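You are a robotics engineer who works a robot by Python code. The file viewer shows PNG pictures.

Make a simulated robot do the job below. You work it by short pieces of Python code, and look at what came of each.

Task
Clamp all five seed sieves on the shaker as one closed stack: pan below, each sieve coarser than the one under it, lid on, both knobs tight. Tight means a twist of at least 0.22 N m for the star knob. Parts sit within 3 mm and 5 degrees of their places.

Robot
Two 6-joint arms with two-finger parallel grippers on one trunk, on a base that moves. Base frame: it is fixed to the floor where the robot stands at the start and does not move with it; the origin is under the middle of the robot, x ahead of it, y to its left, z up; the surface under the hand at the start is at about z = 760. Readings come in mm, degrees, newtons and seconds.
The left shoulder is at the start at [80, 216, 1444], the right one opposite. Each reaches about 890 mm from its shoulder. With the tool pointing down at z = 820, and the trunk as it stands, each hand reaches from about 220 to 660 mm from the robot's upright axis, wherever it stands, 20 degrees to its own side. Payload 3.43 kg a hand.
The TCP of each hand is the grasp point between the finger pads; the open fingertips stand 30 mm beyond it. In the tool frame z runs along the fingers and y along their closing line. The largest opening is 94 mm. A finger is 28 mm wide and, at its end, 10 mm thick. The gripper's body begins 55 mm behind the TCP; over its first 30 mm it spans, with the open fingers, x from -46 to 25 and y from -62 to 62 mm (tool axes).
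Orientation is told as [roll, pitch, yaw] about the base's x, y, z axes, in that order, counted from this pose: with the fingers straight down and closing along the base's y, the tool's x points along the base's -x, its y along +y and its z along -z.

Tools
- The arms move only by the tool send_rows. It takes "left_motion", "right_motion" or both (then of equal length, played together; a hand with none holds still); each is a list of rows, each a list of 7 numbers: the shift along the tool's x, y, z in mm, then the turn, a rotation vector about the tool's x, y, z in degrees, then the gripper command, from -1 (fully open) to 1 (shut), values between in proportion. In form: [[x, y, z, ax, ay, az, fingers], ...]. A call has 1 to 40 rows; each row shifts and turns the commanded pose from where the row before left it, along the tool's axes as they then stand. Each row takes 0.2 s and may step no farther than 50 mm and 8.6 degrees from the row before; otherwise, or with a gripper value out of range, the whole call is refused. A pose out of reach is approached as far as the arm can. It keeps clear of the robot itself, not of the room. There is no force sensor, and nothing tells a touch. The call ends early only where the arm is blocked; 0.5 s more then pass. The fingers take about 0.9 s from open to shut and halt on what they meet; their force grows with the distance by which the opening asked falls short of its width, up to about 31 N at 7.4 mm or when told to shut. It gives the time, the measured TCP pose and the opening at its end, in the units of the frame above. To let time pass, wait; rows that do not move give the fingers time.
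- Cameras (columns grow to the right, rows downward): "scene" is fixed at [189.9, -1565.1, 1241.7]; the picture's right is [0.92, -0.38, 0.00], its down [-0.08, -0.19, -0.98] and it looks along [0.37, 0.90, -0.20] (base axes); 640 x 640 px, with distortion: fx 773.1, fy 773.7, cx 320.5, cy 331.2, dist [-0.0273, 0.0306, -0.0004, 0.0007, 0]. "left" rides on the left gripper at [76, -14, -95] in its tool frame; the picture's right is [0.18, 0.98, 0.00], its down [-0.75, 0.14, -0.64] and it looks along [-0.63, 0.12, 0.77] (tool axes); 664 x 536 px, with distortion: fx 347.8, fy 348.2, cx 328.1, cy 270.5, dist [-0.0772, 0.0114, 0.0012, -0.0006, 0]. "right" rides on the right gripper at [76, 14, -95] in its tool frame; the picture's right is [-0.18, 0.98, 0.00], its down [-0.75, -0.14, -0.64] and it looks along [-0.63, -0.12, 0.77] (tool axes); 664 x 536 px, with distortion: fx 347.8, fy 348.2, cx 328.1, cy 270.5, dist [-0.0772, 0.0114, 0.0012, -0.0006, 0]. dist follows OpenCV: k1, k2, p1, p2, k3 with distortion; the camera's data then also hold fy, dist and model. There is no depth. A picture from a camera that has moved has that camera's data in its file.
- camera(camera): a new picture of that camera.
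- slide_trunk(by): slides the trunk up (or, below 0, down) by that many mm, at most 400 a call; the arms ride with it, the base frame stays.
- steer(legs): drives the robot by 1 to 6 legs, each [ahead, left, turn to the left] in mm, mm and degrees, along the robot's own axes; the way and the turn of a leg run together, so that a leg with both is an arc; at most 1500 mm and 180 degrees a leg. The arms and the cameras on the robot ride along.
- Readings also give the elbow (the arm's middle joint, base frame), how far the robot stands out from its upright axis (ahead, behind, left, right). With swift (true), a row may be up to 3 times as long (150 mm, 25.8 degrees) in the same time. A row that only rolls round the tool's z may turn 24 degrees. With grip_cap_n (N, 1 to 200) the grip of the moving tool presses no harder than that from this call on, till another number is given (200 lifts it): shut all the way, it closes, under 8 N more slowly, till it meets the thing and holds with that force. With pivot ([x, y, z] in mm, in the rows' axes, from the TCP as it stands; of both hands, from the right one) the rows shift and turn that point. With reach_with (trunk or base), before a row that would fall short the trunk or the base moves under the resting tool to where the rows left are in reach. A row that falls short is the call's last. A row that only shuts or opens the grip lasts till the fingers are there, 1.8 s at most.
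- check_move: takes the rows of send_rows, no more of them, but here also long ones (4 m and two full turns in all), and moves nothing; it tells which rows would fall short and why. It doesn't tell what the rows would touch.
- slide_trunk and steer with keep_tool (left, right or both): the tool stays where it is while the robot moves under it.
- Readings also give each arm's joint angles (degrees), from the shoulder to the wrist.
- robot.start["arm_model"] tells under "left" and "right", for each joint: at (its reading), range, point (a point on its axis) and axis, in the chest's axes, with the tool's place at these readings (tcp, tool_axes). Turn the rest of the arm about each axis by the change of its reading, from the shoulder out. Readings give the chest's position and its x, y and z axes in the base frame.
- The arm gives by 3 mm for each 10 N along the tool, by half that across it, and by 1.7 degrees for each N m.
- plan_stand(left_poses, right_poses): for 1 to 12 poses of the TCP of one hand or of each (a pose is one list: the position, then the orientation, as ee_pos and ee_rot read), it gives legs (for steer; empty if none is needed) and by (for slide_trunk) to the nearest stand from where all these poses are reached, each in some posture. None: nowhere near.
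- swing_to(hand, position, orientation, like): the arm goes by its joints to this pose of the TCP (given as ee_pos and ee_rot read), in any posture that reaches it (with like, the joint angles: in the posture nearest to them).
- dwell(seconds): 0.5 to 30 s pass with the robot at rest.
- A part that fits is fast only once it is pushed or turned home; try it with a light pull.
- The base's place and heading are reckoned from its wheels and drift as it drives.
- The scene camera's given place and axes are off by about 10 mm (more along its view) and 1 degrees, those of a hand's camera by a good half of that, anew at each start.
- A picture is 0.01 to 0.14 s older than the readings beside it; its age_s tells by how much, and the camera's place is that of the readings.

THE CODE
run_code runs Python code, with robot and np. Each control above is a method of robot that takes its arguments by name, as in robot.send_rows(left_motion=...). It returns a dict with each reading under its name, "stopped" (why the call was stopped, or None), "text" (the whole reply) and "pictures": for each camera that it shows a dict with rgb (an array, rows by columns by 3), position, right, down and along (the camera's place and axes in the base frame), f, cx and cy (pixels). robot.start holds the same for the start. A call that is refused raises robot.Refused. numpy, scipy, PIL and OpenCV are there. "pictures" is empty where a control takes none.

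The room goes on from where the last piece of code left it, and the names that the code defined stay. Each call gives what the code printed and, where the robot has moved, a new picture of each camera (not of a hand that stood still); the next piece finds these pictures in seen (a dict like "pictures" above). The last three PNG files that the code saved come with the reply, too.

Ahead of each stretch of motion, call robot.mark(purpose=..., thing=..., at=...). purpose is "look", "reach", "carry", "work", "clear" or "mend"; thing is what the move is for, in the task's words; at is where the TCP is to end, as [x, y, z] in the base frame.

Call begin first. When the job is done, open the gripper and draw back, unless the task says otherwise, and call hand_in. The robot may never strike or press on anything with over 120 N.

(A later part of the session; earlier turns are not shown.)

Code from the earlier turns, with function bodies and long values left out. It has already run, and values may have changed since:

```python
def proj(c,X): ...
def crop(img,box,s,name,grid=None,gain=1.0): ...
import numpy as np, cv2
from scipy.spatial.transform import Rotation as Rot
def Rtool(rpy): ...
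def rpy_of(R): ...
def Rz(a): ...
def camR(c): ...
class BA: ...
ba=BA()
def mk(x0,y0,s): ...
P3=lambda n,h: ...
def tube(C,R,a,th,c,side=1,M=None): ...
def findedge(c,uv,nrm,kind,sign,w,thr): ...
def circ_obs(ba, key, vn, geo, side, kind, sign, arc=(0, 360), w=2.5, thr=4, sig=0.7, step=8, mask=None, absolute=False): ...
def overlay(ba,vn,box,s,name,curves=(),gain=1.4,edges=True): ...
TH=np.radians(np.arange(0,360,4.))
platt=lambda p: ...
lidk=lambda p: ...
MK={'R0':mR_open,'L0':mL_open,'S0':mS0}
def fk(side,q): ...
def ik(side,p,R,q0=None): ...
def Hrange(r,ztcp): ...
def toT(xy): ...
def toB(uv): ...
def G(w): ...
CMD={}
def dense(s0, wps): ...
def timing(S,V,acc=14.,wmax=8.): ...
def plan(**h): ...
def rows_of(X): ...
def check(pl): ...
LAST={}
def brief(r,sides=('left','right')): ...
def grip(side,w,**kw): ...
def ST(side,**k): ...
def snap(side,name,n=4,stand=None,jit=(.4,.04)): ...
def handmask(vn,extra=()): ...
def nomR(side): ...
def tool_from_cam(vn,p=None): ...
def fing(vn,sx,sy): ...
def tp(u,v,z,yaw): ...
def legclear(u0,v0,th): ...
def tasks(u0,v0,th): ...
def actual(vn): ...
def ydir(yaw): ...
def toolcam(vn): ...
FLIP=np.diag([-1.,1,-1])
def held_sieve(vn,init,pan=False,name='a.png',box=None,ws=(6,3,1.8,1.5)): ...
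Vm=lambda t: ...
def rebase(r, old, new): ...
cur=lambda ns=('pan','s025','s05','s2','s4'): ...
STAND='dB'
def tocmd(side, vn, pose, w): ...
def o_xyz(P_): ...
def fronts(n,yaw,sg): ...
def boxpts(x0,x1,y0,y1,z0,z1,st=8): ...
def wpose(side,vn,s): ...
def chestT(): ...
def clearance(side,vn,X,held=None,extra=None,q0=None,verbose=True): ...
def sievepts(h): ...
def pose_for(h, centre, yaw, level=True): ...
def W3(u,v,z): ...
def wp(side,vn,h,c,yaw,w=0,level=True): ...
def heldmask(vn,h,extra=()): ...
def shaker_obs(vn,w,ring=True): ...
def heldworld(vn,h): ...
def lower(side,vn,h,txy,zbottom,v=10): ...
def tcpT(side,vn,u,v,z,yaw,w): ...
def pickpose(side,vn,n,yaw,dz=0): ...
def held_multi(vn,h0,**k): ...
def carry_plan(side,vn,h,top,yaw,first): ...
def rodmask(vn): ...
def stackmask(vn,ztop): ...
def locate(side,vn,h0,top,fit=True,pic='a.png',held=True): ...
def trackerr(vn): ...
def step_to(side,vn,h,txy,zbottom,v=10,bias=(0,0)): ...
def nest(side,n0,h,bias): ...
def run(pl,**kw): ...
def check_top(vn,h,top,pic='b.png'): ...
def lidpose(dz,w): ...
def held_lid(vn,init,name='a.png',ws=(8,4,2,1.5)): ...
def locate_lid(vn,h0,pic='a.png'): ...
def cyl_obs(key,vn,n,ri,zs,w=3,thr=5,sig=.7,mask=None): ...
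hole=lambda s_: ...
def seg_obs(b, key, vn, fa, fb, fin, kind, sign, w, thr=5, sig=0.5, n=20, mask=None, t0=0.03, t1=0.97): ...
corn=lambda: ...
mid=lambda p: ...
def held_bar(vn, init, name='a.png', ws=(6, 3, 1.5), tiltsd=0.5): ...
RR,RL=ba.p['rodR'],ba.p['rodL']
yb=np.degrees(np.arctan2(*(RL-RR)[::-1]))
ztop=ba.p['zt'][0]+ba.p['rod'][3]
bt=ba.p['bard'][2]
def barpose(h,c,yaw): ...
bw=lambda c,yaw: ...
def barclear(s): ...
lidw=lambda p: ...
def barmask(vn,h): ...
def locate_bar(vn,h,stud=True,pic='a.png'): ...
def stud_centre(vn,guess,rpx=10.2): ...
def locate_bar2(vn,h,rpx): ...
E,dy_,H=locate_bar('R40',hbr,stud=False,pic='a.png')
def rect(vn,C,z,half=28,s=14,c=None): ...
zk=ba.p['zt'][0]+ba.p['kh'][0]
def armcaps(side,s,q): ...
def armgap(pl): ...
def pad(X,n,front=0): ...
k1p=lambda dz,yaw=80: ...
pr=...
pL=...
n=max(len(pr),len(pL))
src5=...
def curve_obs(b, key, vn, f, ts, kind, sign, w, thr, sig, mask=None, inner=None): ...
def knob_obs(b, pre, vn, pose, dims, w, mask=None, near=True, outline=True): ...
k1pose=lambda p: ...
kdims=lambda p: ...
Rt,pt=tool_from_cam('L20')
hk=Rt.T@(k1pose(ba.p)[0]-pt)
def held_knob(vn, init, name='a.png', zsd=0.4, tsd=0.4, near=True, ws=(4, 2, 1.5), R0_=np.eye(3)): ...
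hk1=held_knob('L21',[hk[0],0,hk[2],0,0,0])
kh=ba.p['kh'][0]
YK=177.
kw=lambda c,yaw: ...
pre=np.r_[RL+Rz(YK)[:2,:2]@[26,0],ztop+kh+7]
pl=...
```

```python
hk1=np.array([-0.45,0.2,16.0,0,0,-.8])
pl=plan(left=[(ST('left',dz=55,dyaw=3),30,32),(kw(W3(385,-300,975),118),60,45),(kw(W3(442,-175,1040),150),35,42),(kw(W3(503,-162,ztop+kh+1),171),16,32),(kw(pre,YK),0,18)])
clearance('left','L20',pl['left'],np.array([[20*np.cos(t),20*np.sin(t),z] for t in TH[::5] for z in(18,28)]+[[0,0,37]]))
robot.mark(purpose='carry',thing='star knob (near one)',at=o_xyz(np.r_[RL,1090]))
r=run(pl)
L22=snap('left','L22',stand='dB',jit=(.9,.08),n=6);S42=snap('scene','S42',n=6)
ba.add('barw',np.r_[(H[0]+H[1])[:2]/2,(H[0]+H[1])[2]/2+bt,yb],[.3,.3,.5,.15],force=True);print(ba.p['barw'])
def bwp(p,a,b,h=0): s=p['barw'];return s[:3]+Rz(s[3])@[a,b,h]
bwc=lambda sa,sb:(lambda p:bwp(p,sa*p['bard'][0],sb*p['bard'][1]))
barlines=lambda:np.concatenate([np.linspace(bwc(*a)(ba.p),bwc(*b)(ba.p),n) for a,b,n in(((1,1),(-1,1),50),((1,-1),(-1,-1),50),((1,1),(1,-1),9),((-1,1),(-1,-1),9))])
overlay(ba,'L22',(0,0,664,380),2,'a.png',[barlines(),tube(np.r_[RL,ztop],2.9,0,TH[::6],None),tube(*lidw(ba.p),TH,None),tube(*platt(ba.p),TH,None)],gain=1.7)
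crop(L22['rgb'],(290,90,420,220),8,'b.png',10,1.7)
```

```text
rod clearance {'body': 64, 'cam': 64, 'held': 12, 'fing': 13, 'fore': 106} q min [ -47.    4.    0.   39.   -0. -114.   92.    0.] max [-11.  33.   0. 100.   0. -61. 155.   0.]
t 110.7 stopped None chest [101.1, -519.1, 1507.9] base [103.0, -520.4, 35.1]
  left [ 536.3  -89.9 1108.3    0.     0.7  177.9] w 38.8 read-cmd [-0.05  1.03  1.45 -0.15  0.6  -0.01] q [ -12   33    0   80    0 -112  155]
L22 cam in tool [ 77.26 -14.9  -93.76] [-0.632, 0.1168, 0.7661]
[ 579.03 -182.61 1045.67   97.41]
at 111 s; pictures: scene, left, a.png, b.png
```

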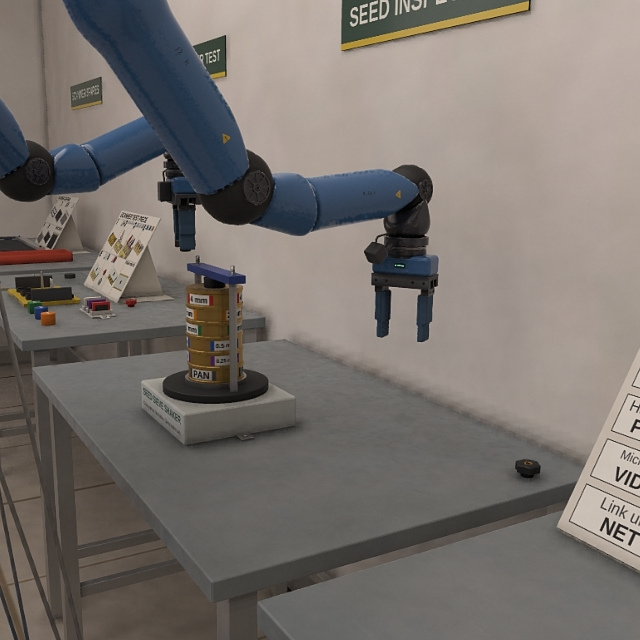

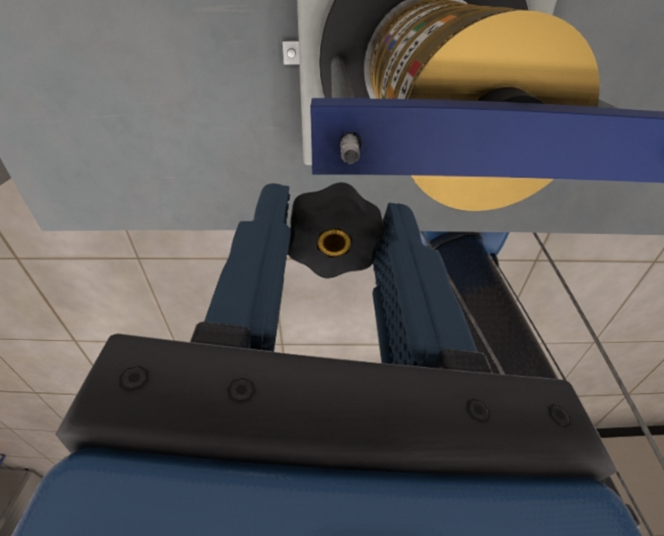

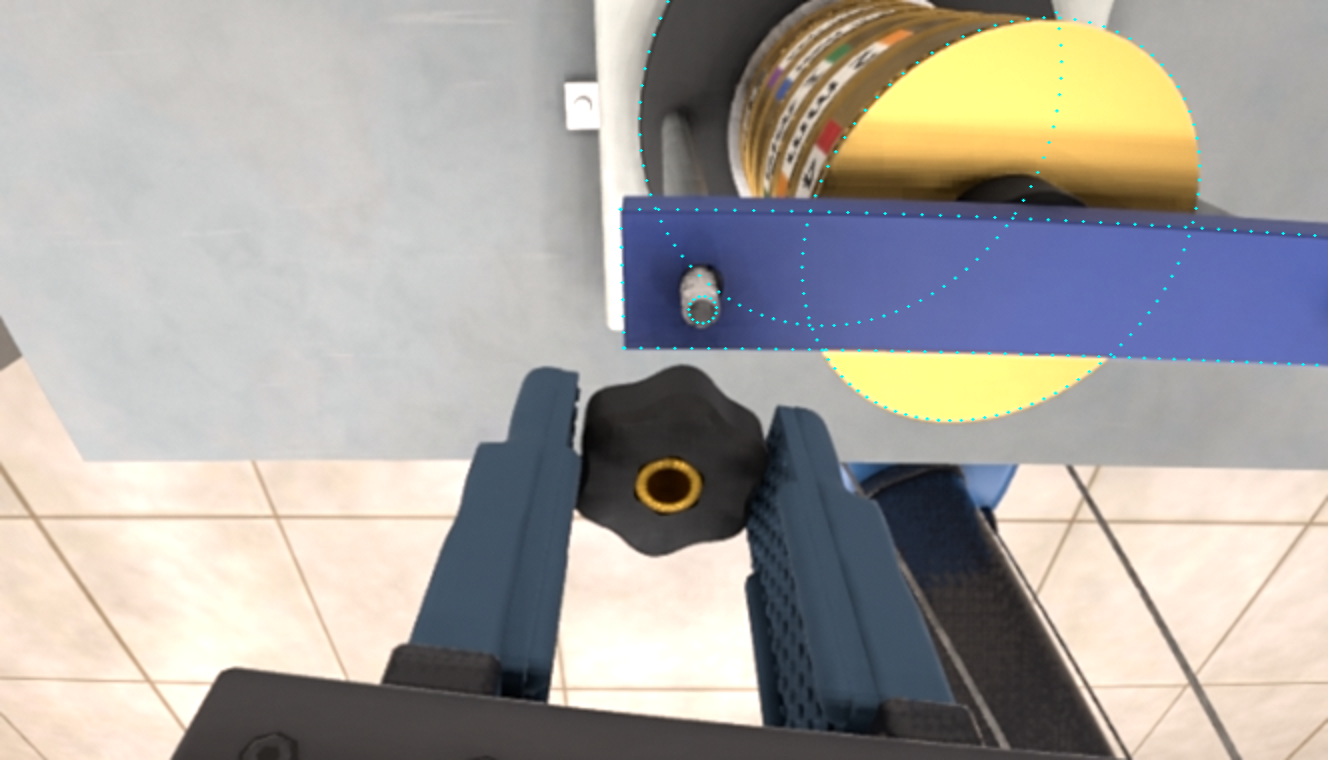

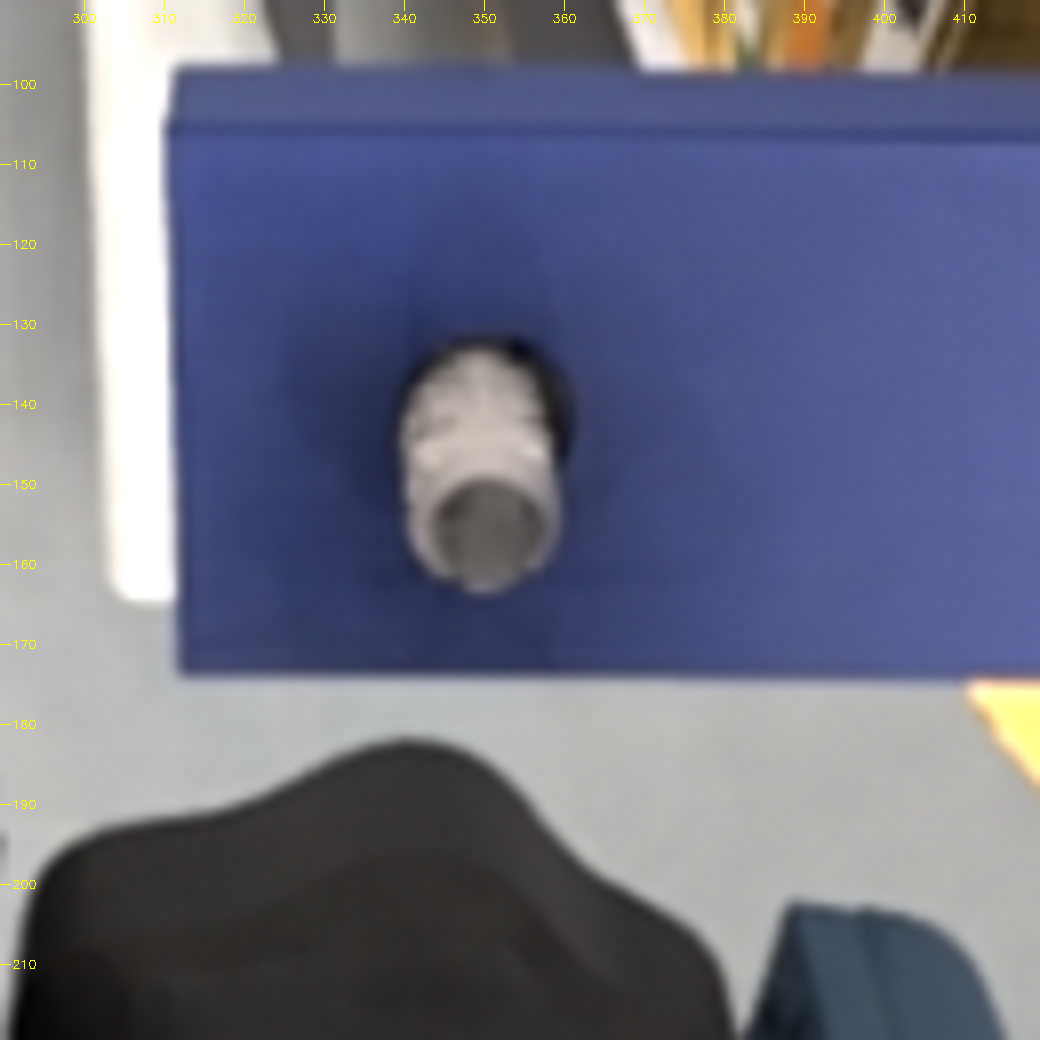

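```python
bmid=lambda p:bwp(p,0,0)
def knobmask(vn,h,R0_=np.eye(3)):
    X=np.concatenate([np.c_[20*np.cos(TH),20*np.sin(TH),0*TH+z] for z in(0,13)])@R0_.T+h[:3]
    return [cv2.convexHull(proj(toolcam(vn),X).astype(np.float32))[:,0]]
def barhull(vn):
    c=ba.cam(vn);X=np.array([bwp(ba.p,*q) for q in boxpts(-100,100,-16,16,-13.4,0,8)]);D=(X-c['position'])@camR(c);X=X[(D[:,2]>10)&(np.hypot(D[:,0],D[:,1])<1.7*D[:,2])]
    return [cv2.convexHull(proj(c,X).astype(np.float32))[:,0]] if len(X)>3 else []
def top_obs(vn,w,extra=()):
    c=ba.cam(vn);m0=handmask(vn,list(extra));m1=handmask(vn,list(extra)+barhull(vn));MK[vn]=handmask(vn,list(extra)+barhull(vn)+stackmask(vn,1013)+rodmask(vn))
    loc=Rz(-ba.p['barw'][3])@(c['position']-ba.p['barw'][:3]);bd=ba.p['bard']
    def infov(m):
        def f(q): return m(q)&(np.hypot(q[:,0]-328,q[:,1]-270)<420)
        return f
    for s_ in(-1,1):
        h=-bd[2] if s_*loc[1]>bd[1]+1 else 0
        seg_obs(ba,'bw%d'%s_+vn,vn,lambda p,s_=s_,h=h:bwp(p,-bd[0],s_*bd[1],h),lambda p,s_=s_,h=h:bwp(p,bd[0],s_*bd[1],h),lambda p,h=h:bwp(p,0,0,h),'B',-1,w,thr=7,n=50,mask=infov(m0))
        h=-bd[2] if s_*loc[0]>bd[0]+1 else 0
        seg_obs(ba,'be%d'%s_+vn,vn,lambda p,s_=s_,h=h:bwp(p,s_*bd[0],-bd[1],h),lambda p,s_=s_,h=h:bwp(p,s_*bd[0],bd[1],h),lambda p,h=h:bwp(p,0,0,h),'B',-1,w,thr=7,n=10,t0=.1,t1=.9,mask=infov(m0))
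    circ_obs(ba,'lidw'+vn,vn,lidw,1,'G',-1,(0,360),w,30,.7,6,mask=m1)
    circ_obs(ba,'platt'+vn,vn,platt,1,'L',1,(0,360),w,20,.8,6,mask=MK[vn])
ba.pt('studL22','L22',lambda p:np.r_[p['rodL'],p['ztop']],(350.3,156.0),.25)
hk_=held_knob('L22',hk1,name=None)
for w in(3,1.5):
    top_obs('L22',w,knobmask('L22',hk1));ba.solve(free=['j_L22','barw'])
ba.report([k for k in ba.obs if ba.obs[k][1]=='L22']);ba.show(['j_L22','barw']);print(actual('L22'),trackerr('L22'))
hk1=(hk1+hk_)/2*[1,1,1,0,0,1]
tg=tocmd('left','L22',pose_for(hk1*[1,1,1,0,0,0],np.r_[RL,ztop+kh+3.5],YK),0);print(CMD['left'],tg)
tg[3:5]=(tg[3:5]+CMD['left'][3:5]*.5)/1.5
pl=plan(left=[(tg+[0,0,2,0,0,0,0],5,14),(tg,0,8)]);r=run(pl)
def locate_knob(side,vn,h,rod,pic='a.png',R0_=np.eye(3),fit=True):
    snap(side,vn,stand=STAND,jit=(.9,.08),n=6)
    if fit: h=held_knob(vn,h,name=None,R0_=R0_)
    for w in(5,2.5,1.5):
        top_obs(vn,w,knobmask(vn,h,R0_));ba.solve(free=['j_'+vn])
    print([(k[:-len(vn)],len(o[3][0]),round(float(np.median(abs(ba.res1(o,ba.p,{})*o[4]))),2)) for k,o in ba.obs.items() if o[1]==vn and o[0]=='edge'],'jit',ba.p['j_'+vn],ba.sd['j_'+vn][:3])
    Rt,pt=tool_from_cam(vn);n=Rt@R0_@[0,0,-1];c=pt+Rt@h[:3];b=c-n*kh
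    print('knob bottom - stud top',b-np.r_[rod,ztop],'above bar %.1f'%(b[2]-ba.p['barw'][2]),'tilt',np.degrees(n[:2]),'track',trackerr(vn))
    if pic: overlay(ba,vn,(120,0,560,340),2.8,pic,gain=1.7)
    return h,b-np.r_[rod,ztop]
h_,e=locate_knob('left','L23',hk1,RL)
S=snap('scene','S43',n=6);crop(S['rgb'],(170,225,235,285),14,'b.png',10,1.5)
```

```text
L22 knob top (tool), tilt, phase [-0.49  0.14 16.05 -0.06  0.17 -0.59] +- [0.16 0.05 0.23 0.31 0.26 0.54] [('far', 25, 0.1), ('near', 23, 0.09), ('ri', 24, 0.25), ('ro', 24, 0.1)]
studL22 [ 0.1 -0.1]
bw-1L22 n=36 mean -0.02 med|.| 0.22
bw1L22 n=44 mean 0.00 med|.| 0.09
be1L22 n=10 mean 0.03 med|.| 0.09
lidwL22 [0.4 0.2 0.1]
plattL22 n=8 mean -0.00 med|.| 0.11
j_L22 [0.76, 0.0, 0.05, 0.01, 0.0, -0.04] +- [0.3, 0.2, 0.4, 0.1, 0.1, 0.1]
barw [579.29, -182.85, 1045.4, 97.41] +- [0.2, 0.1, 0.4, 0.1]
[ 545.12  -97.11 1107.8    -0.13    0.59  177.44] [ 1.82  1.92  0.69 -0.28  0.49 -0.02]
[ 536.35  -90.93 1106.85    0.15    0.1   177.91    0.  ] [ 560.41  -94.59 1101.58    0.28   -0.49  177.47    0.  ]
t 111.8 stopped None chest [101.3, -519.0, 1507.9] base [103.0, -520.4, 35.1]
  left [ 559.5  -93.  1103.1   -0.1    0.1  177.4] w 38.8 read-cmd [-0.91  1.59  1.52 -0.34  0.39 -0.07] q [ -14   36    0   74    0 -110  156]
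L23 cam in tool [ 75.24 -13.48 -92.95] [-0.6292, 0.119, 0.7681]
L23 knob top (tool), tilt, phase [-0.49  0.14 16.04 -0.07  0.17 -0.63] +- [0.2  0.06 0.27 0.31 0.27 0.61] [('far', 25, 0.1), ('near', 9, 0.1), ('ri', 24, 0.25), ('ro', 24, 0.1)]
[('bw-1', 45, 0.11), ('bw1', 34, 0.11), ('be1', 5, 0.08), ('lidw', 7, 0.21), ('platt', 14, 0.11)] jit [ 1.47 -0.32 -0.08  0.   -0.03 -0.01] [0.22 0.2  0.2 ]
knob bottom - stud top [-1.71 -1.43  2.32] above bar 19.1 tilt [-0.24  0.05] track [-0.02  0.48 -0.47 -0.2   0.54 -0.17]
at 112 s; pictures: scene, left, a.png, b.png
```

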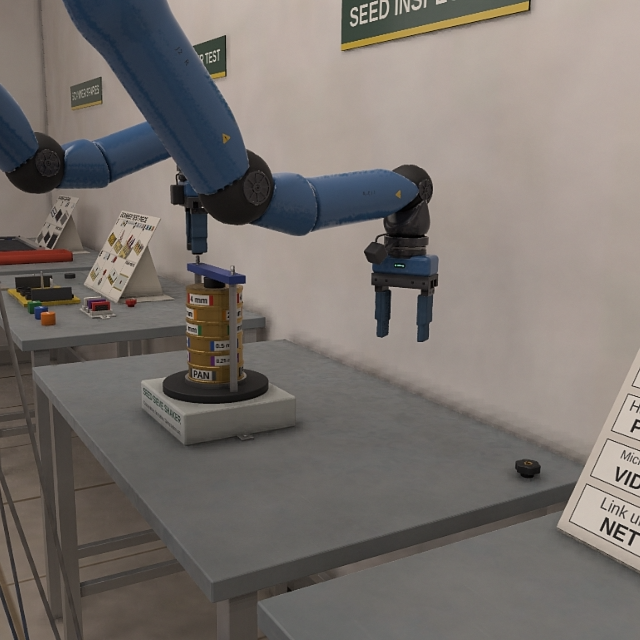

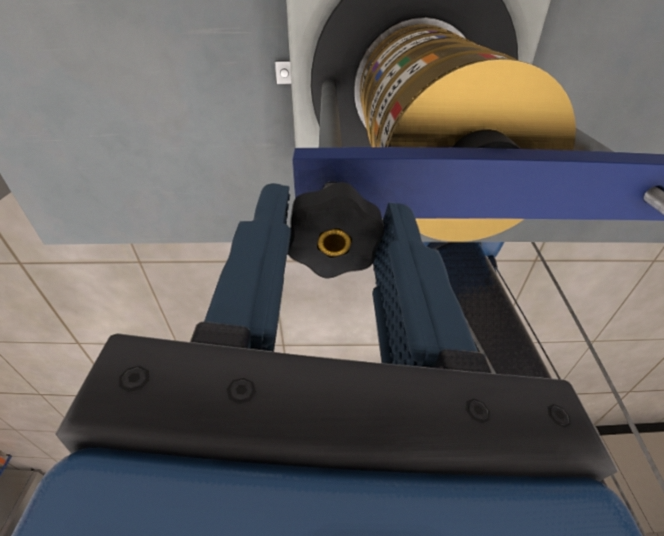

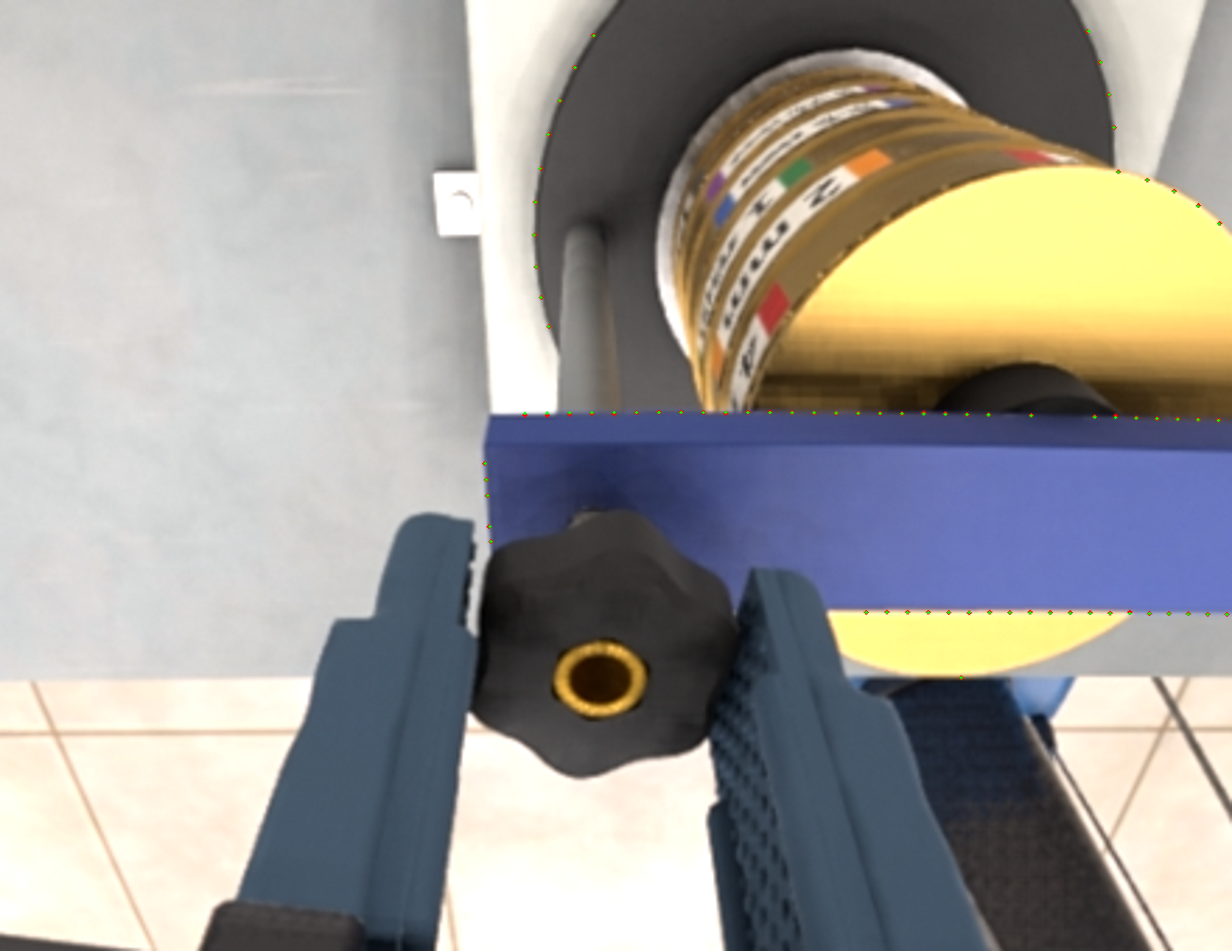

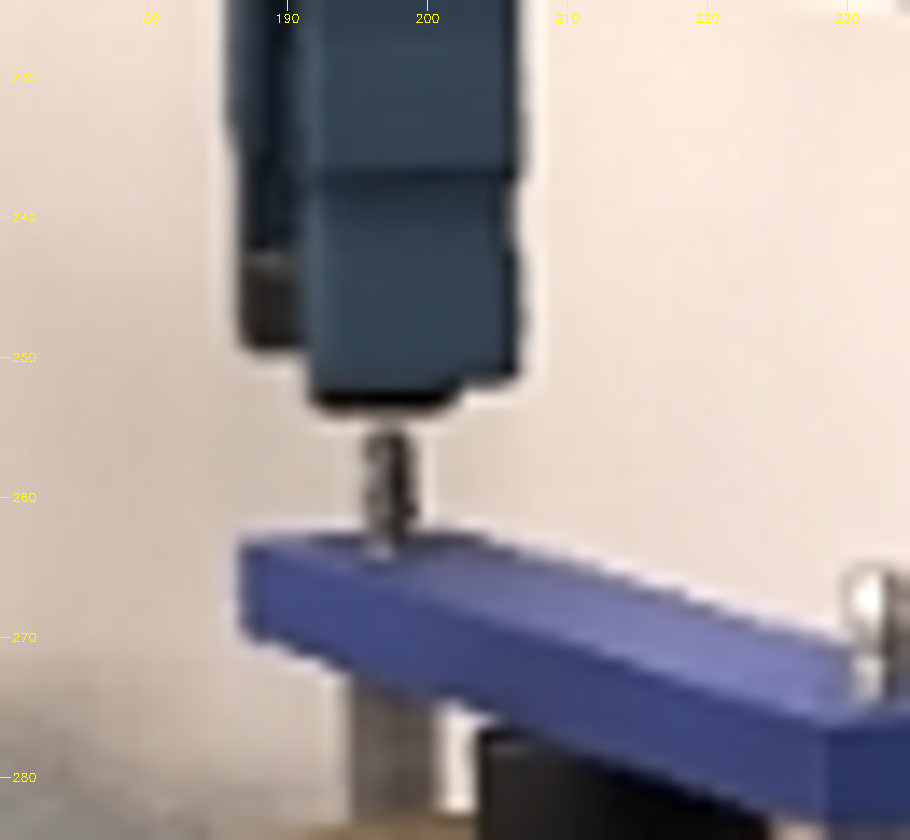

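```python
import inspect
robot.mark(purpose='carry',thing='star knob',at=[562,-93,1099])
r=run(plan(left=[(ST('left',dx=1.5,dy=1.5,dz=-1.0),0,10)]))
hk1,e=locate_knob('left','L24',hk1,RL)
```

```text
t 112.3 stopped None chest [101.6, -519.0, 1507.9] base [103.0, -520.4, 35.1]
  left [ 562.1  -92.1 1099.8   -0.1    0.1  177.4] w 38.8 read-cmd [ 0.19  0.99 -0.78 -0.34  0.39 -0.07] q [ -14   36    0   73    0 -109  156]
L24 cam in tool [ 75.51 -14.1  -96.24] [-0.6303, 0.1197, 0.7671]
L24 knob top (tool), tilt, phase [-0.39  0.12 15.92 -0.04  0.19 -0.57] +- [0.22 0.06 0.3  0.31 0.27 0.67] [('far', 25, 0.1), ('near', 5, 0.1), ('ri', 24, 0.3), ('ro', 24, 0.1)]
[('bw-1', 44, 0.1), ('bw1', 34, 0.1), ('be1', 4, 0.15), ('lidw', 5, 0.39), ('platt', 16, 0.19)] jit [ 0.9  -0.19 -1.53 -0.02 -0.02 -0.05] [0.22 0.21 0.22]
knob bottom - stud top [0.52 0.12 1.12] above bar 17.9 tilt [-0.15  0.07] track [ 0.66  0.54 -0.8  -0.18  0.45 -0.15]
at 112 s; pictures: scene, a.png
```

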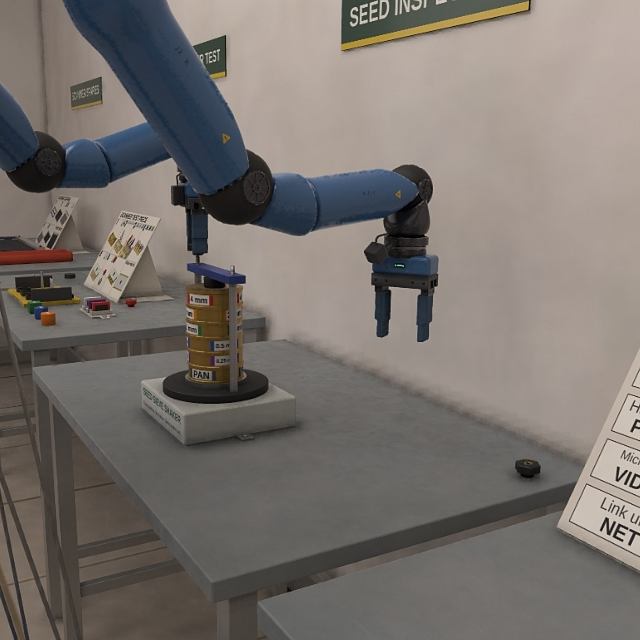

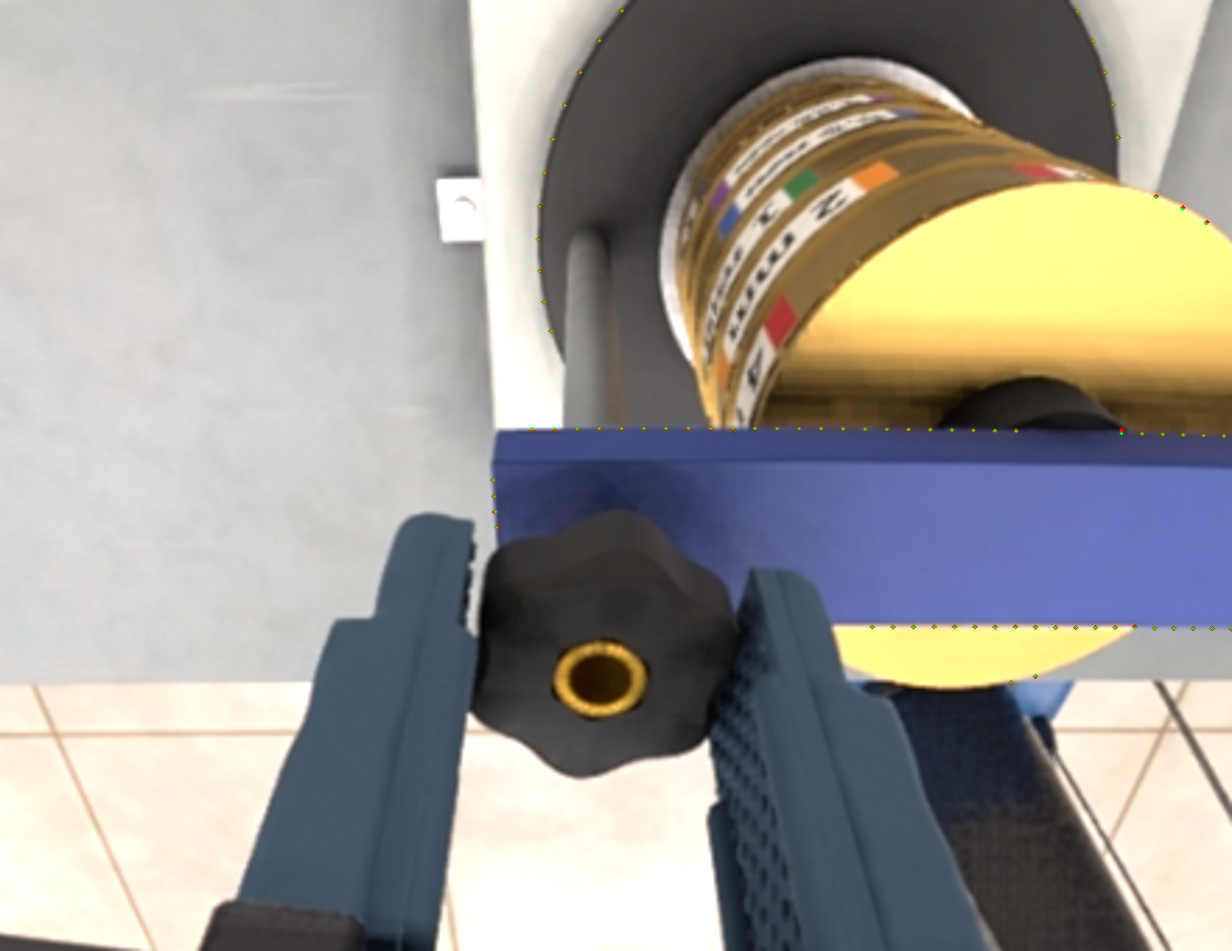

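```python
robot.mark(purpose='carry',thing='star knob',at=[561.5,-93,1094])
r=run(plan(left=[(ST('left',dx=-0.5,dz=-6.0),0,3)]))
hk1,e=locate_knob('left','L25',hk1,RL)
c=snap('scene','S44');crop(c['rgb'],(160,200,260,300),9,'b.png',gain=1.6)
```

```text
t 113.2 stopped None chest [101.7, -519.4, 1507.9] base [103.0, -520.4, 35.1]
  left [ 560.2  -91.6 1094.     0.     0.1  177.3] w 38.8 read-cmd [-1.21  1.49 -0.58 -0.24  0.39 -0.17] q [ -13   36    0   72    0 -108  156]
L25 cam in tool [ 75.89 -13.98 -95.57] [-0.6293, 0.1195, 0.7679]
L25 knob top (tool), tilt, phase [-0.34  0.11 15.85 -0.11  0.3  -0.53] +- [0.25 0.07 0.33 0.31 0.28 0.72] [('far', 25, 0.1), ('ri', 24, 0.3), ('ro', 24, 0.1)]
[('bw-1', 44, 0.2), ('bw1', 34, 0.1), ('be1', 2, 0.1), ('lidw', 5, 0.2), ('platt', 15, 0.19)] jit [ 0.7  -0.23 -1.11 -0.07 -0.01 -0.09] [0.21 0.24 0.22]
knob bottom - stud top [-1.04  0.43 -4.94] above bar 11.8 tilt [-0.19  0.12] track [-0.47  0.87 -0.93 -0.13  0.49 -0.18]
at 113 s; pictures: scene, left, a.png, b.png
```

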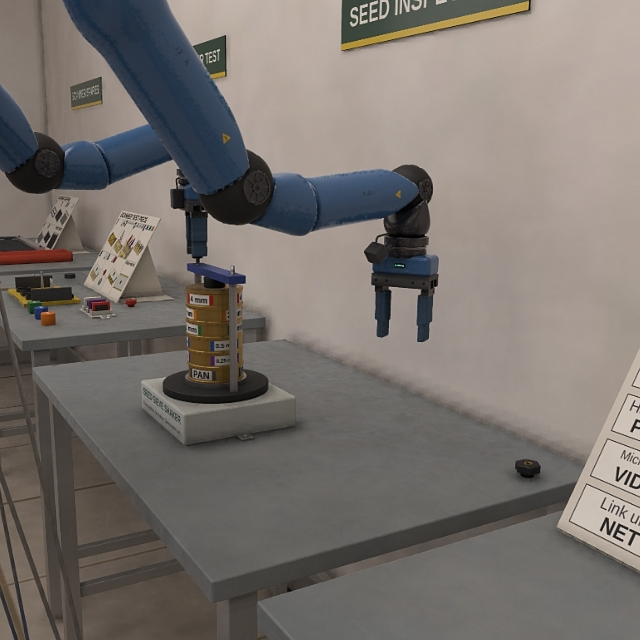

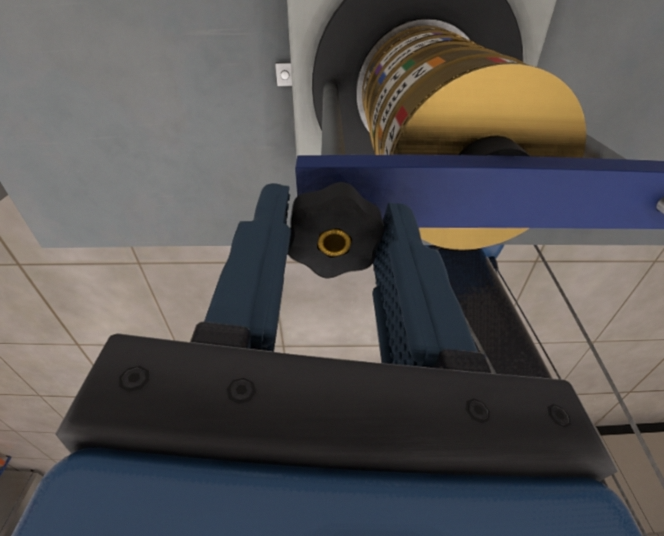

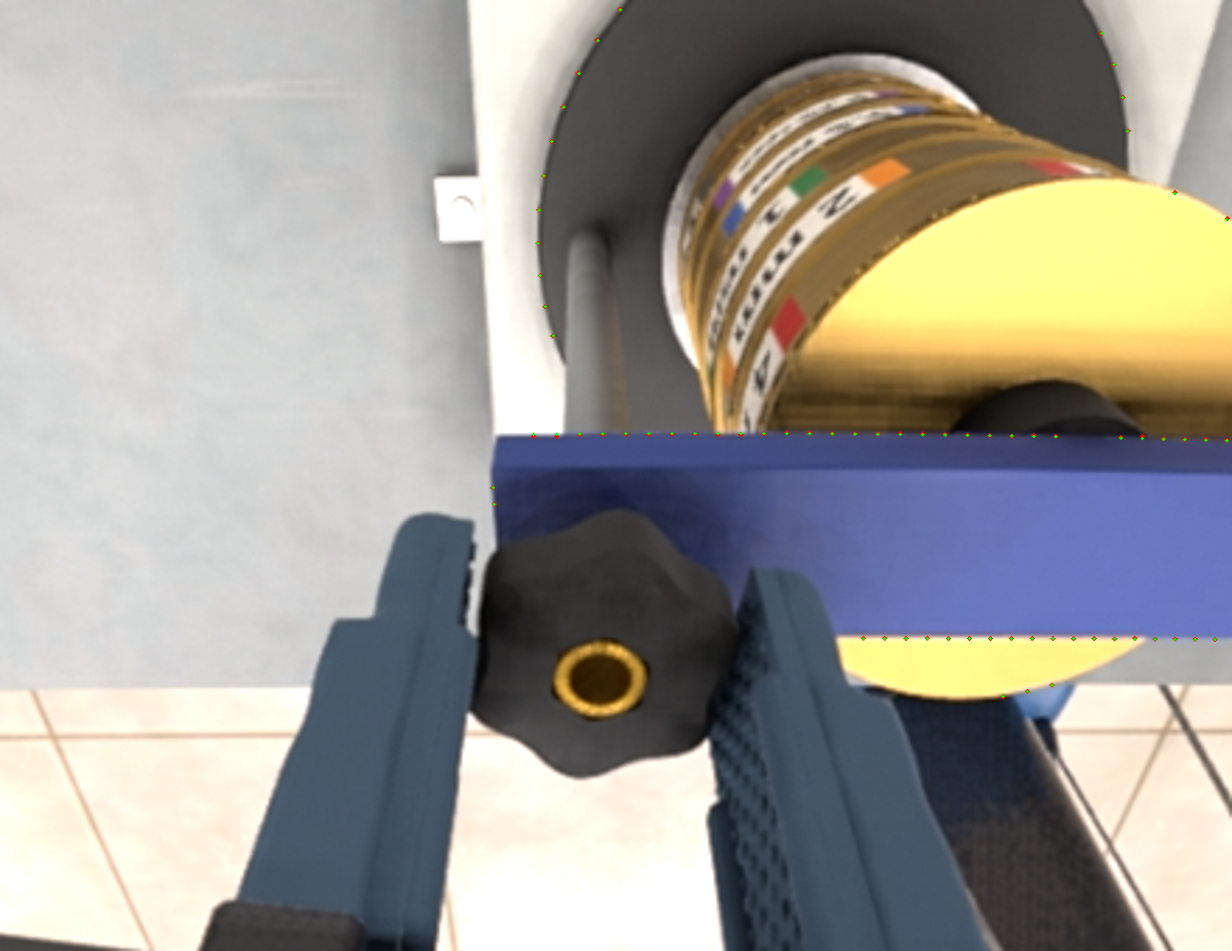

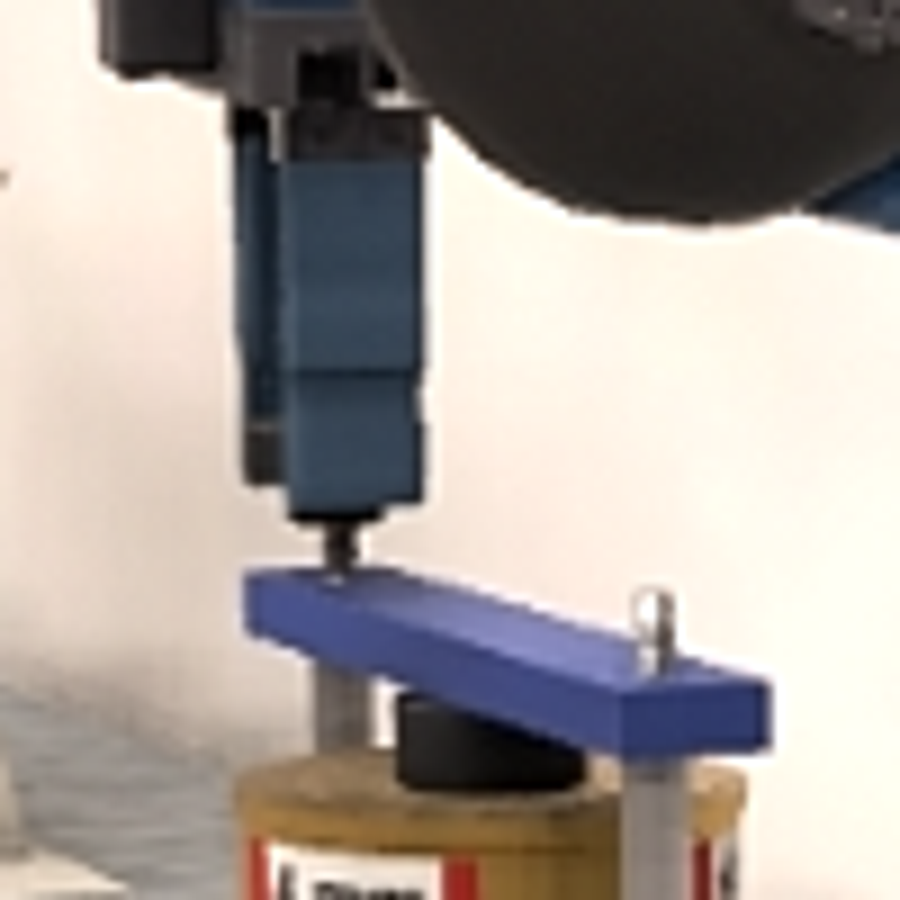

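```python
robot.mark(purpose='carry',thing='star knob',at=[561.5,-93,1089])
r=run(plan(left=[(ST('left',dx=0.4,dy=-0.3,dz=-5.0),0,2.5)]))
hk1,e=locate_knob('left','L26',hk1,RL,pic=None)
c=snap('scene','S45');crop(c['rgb'],(160,200,260,300),9,'b.png',gain=1.6)
```

```text
t 113.9 stopped None chest [101.4, -519.2, 1507.9] base [103.0, -520.4, 35.1]
  left [ 560.8  -92.3 1091.7    0.     0.1  177.4] w 38.8 read-cmd [-1.01  1.09  2.12 -0.24  0.39 -0.07] q [ -13   36    0   72    0 -107  156]
L26 cam in tool [ 75.08 -14.61 -92.97] [-0.6303, 0.1185, 0.7673]
L26 knob top (tool), tilt, phase [-0.24  0.08 15.72 -0.13  0.37 -0.29] +- [0.25 0.07 0.33 0.31 0.28 0.72] [('far', 25, 0.1), ('ri', 24, 0.31), ('ro', 24, 0.1)]
[('bw-1', 45, 0.11), ('bw1', 31, 0.1), ('lidw', 2, 0.11), ('platt', 15, 0.11)] jit [ 1.32 -0.48 -0.31 -0.06 -0.05 -0.05] [0.22 0.44 0.25]
knob bottom - stud top [-0.54  0.29 -8.89] above bar 7.9 tilt [-0.18  0.1 ] track [-0.47  0.99 -0.01 -0.15  0.48 -0.13]
at 114 s; pictures: scene, left, b.png
```

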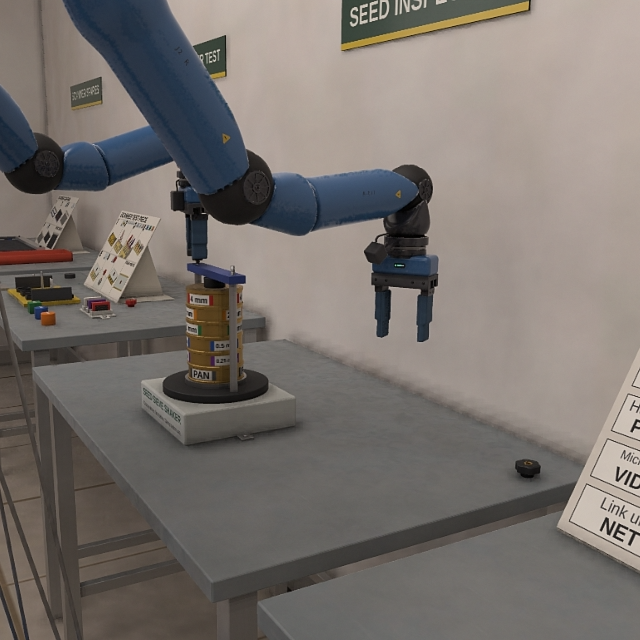

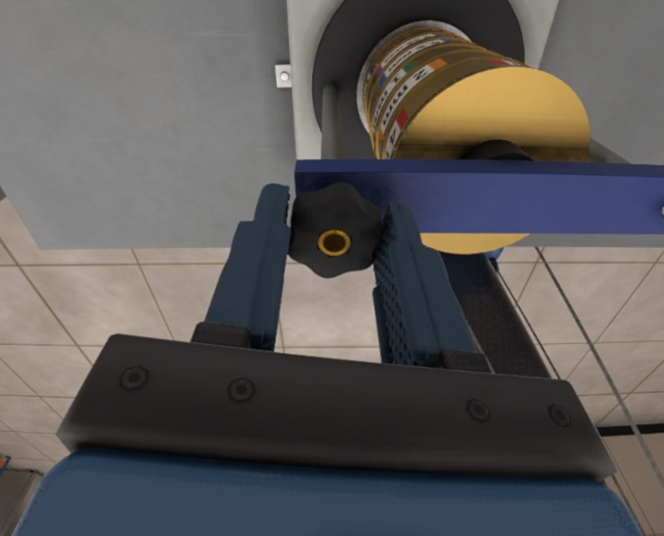

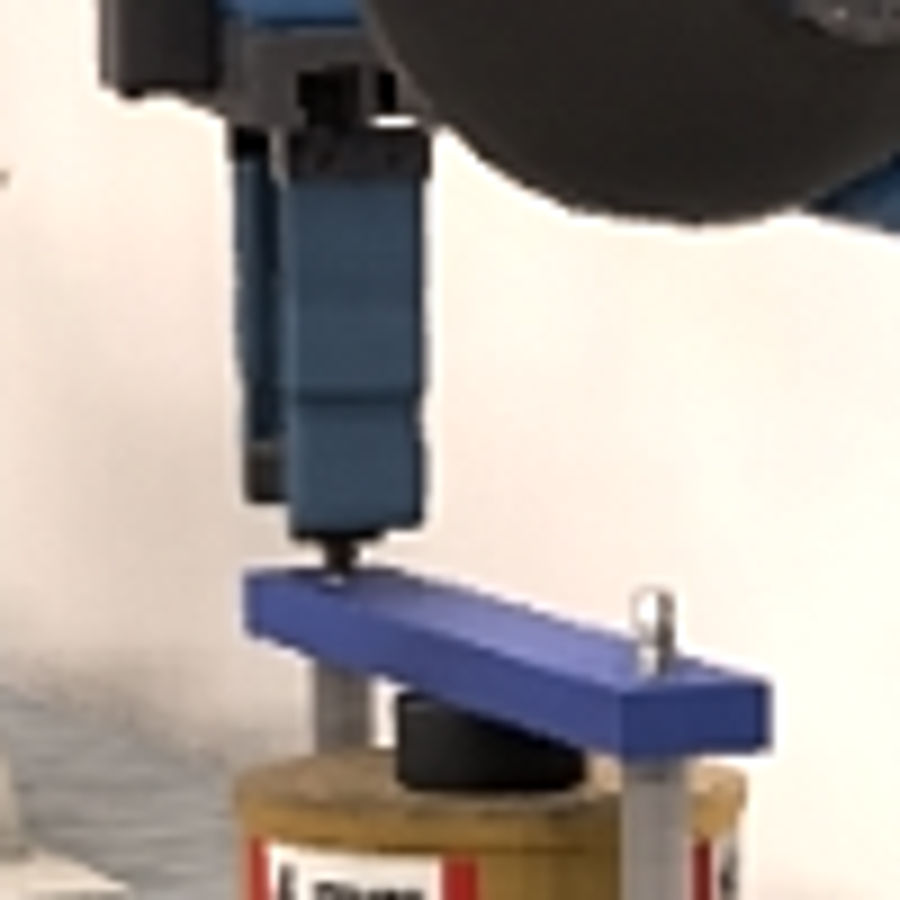

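```python
robot.mark(purpose='carry',thing='star knob',at=[561.5,-93,1087])
r=run(plan(left=[(ST('left',dz=-2.5),0,2.5)]))
hk1,e=locate_knob('left','L27',hk1,RL,pic=None)
c=snap('scene','S46');crop(c['rgb'],(160,200,260,300),9,'b.png',gain=1.6)
```

```text
t 114.6 stopped None chest [101.2, -519.4, 1507.9] base [102.9, -520.4, 35.1]
  left [ 560.5  -93.9 1088.5   -0.1    0.   177.4] w 38.8 read-cmd [-1.31 -0.51  1.42 -0.34  0.29 -0.07] q [ -14   36    0   72    0 -107  156]
L27 cam in tool [ 74.91 -14.78 -94.47] [-0.6296, 0.1204, 0.7675]
L27 knob top (tool), tilt, phase [-0.03  0.07 15.56 -0.1   0.37 -0.43] +- [0.25 0.07 0.33 0.31 0.28 0.72] [('far', 25, 0.1), ('ri', 24, 0.4), ('ro', 24, 0.1)]
[('bw-1', 41, 0.2), ('bw1', 29, 0.1), ('lidw', 5, 0.28), ('platt', 15, 0.18)] jit [ 1.83  0.8  -0.69 -0.02 -0.03 -0.1 ] [0.21 0.42 0.22]
knob bottom - stud top [ -0.31   0.06 -10.81] above bar 6.0 tilt [-0.09  0.05] track [-0.39  0.73  0.41 -0.2   0.39 -0.12]
at 115 s; pictures: scene, b.png
```

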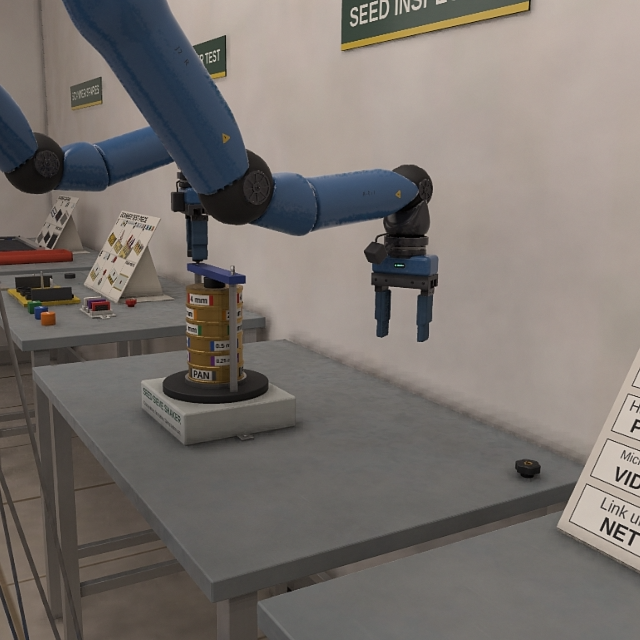

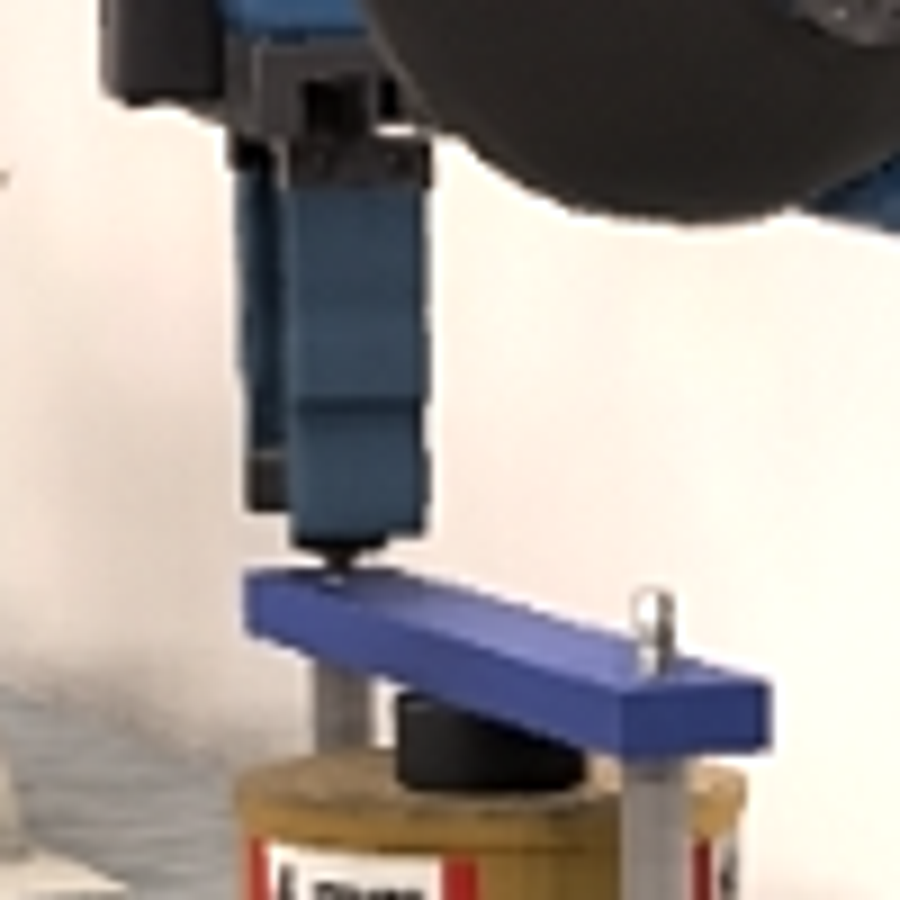

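```python
robot.mark(purpose='carry',thing='star knob',at=[561.5,-93,1083])
r=run(plan(left=[(ST('left',dz=-4),0,2.5)]))
hk1,e=locate_knob('left','L28',hk1,RL,pic=None)
c=snap('scene','S47');crop(c['rgb'],(160,200,260,300),9,'b.png',gain=1.6)
```

```text
t 115.2 stopped None chest [99.4, -519.6, 1507.7] base [103.0, -520.4, 35.1]
  left [ 560.4  -93.9 1088.4   -0.1    0.1  177.4] w 38.8 read-cmd [-1.41 -0.51  5.32 -0.34  0.39 -0.07] q [ -13   36    0   71    0 -107  156]
L28 cam in tool [ 74.97 -14.87 -94.54] [-0.6297, 0.1204, 0.7675]
L28 knob top (tool), tilt, phase [ 0.07  0.03 15.41 -0.05  0.4  -0.41] +- [0.25 0.07 0.33 0.31 0.28 0.72] [('far', 25, 0.09), ('ri', 24, 0.39), ('ro', 24, 0.11)]
[('bw-1', 40, 0.19), ('bw1', 29, 0.09), ('lidw', 6, 0.1), ('platt', 16, 0.19)] jit [ 1.84  0.72 -0.63 -0.04 -0.04 -0.11] [0.21 0.42 0.22]
knob bottom - stud top [ -0.17   0.08 -10.64] above bar 6.1 tilt [-0.2   0.07] track [-0.42  0.73  4.44 -0.18  0.49 -0.13]
at 115 s; pictures: scene, b.png
```

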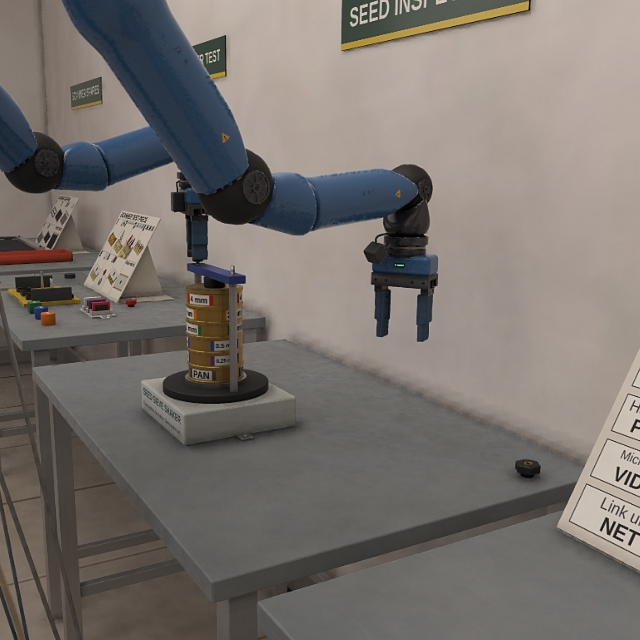

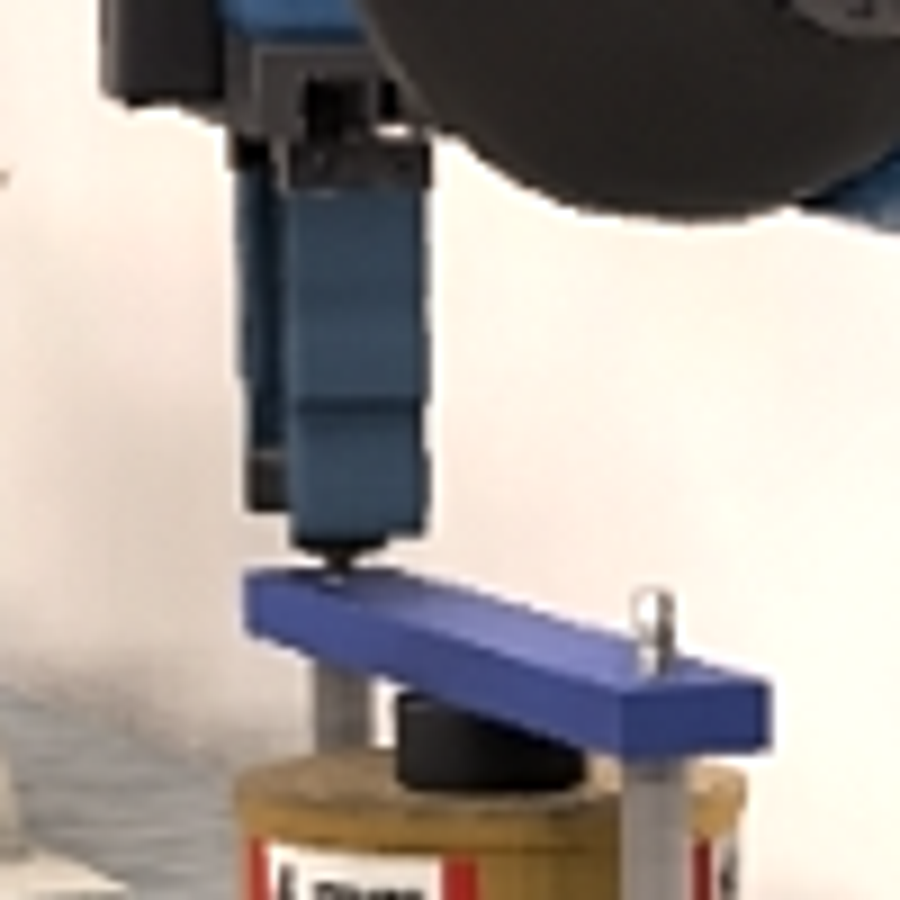

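```python
def twist(side,deg,w=None,step=20,go=True,**kw):
    n=int(np.ceil(abs(deg)/step));w=CMD[side][6] if w is None else w
    rows=[[0,0,0,0,0,deg/n,G(w)] for i in range(n)]
    t=robot.check_move(**{side+'_motion':rows})['text']
    if not go or not t.startswith('every row is in reach'):
        print(t);return None
    r=robot.send_rows(**{side+'_motion':rows},**kw)
    Rn=Rtool(CMD[side][3:6])@Rot.from_rotvec([0,0,np.radians(deg)]).as_matrix()
    e=rpy_of(Rn);e[2]+=360*np.round((CMD[side][5]-deg-e[2])/360)
    CMD[side][3:6]=e;CMD[side][6]=w
    global LAST;LAST=r
    brief(r,sides=(side,));return r
twist('left',310,go=False)
robot.mark(purpose='work',thing='star knob',at=[561.5,-93,1085])
r=twist('left',180)
print(CMD['left'],r['left_ee_rot'])
snap('left','L29',stand=STAND,jit=(.9,.08),n=6)
hk1=held_knob('L29',hk1,name='a.png')
c=snap('scene','S48');crop(c['rgb'],(160,200,260,300),9,'b.png',gain=1.6)
```

```text
every row is in reach
t 117.4 stopped None chest [100.5, -520.2, 1507.7] base [103.0, -520.4, 35.1]
  left [ 561.4  -93.4 1088.     0.1    0.    -2.4] w 38.8 read-cmd [-0.41 -0.01  4.92  0.34 -0.29  0.13] q [ -14   36    0   71    0 -107  -24]
[ 561.81  -93.39 1083.08   -0.24    0.29   -2.53    0.  ] [0.1, 0.0, -2.4]
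L29 cam in tool [ 75.56 -14.21 -93.22] [-0.6306, 0.1167, 0.7673]
L29 knob top (tool), tilt, phase [ 0.05  0.06 15.5  -0.03  0.54 -0.75] +- [0.25 0.07 0.33 0.31 0.28 0.72] [('far', 25, 0.12), ('ri', 24, 0.21), ('ro', 24, 0.3)]
at 117 s; pictures: scene, left, a.png, b.png
```

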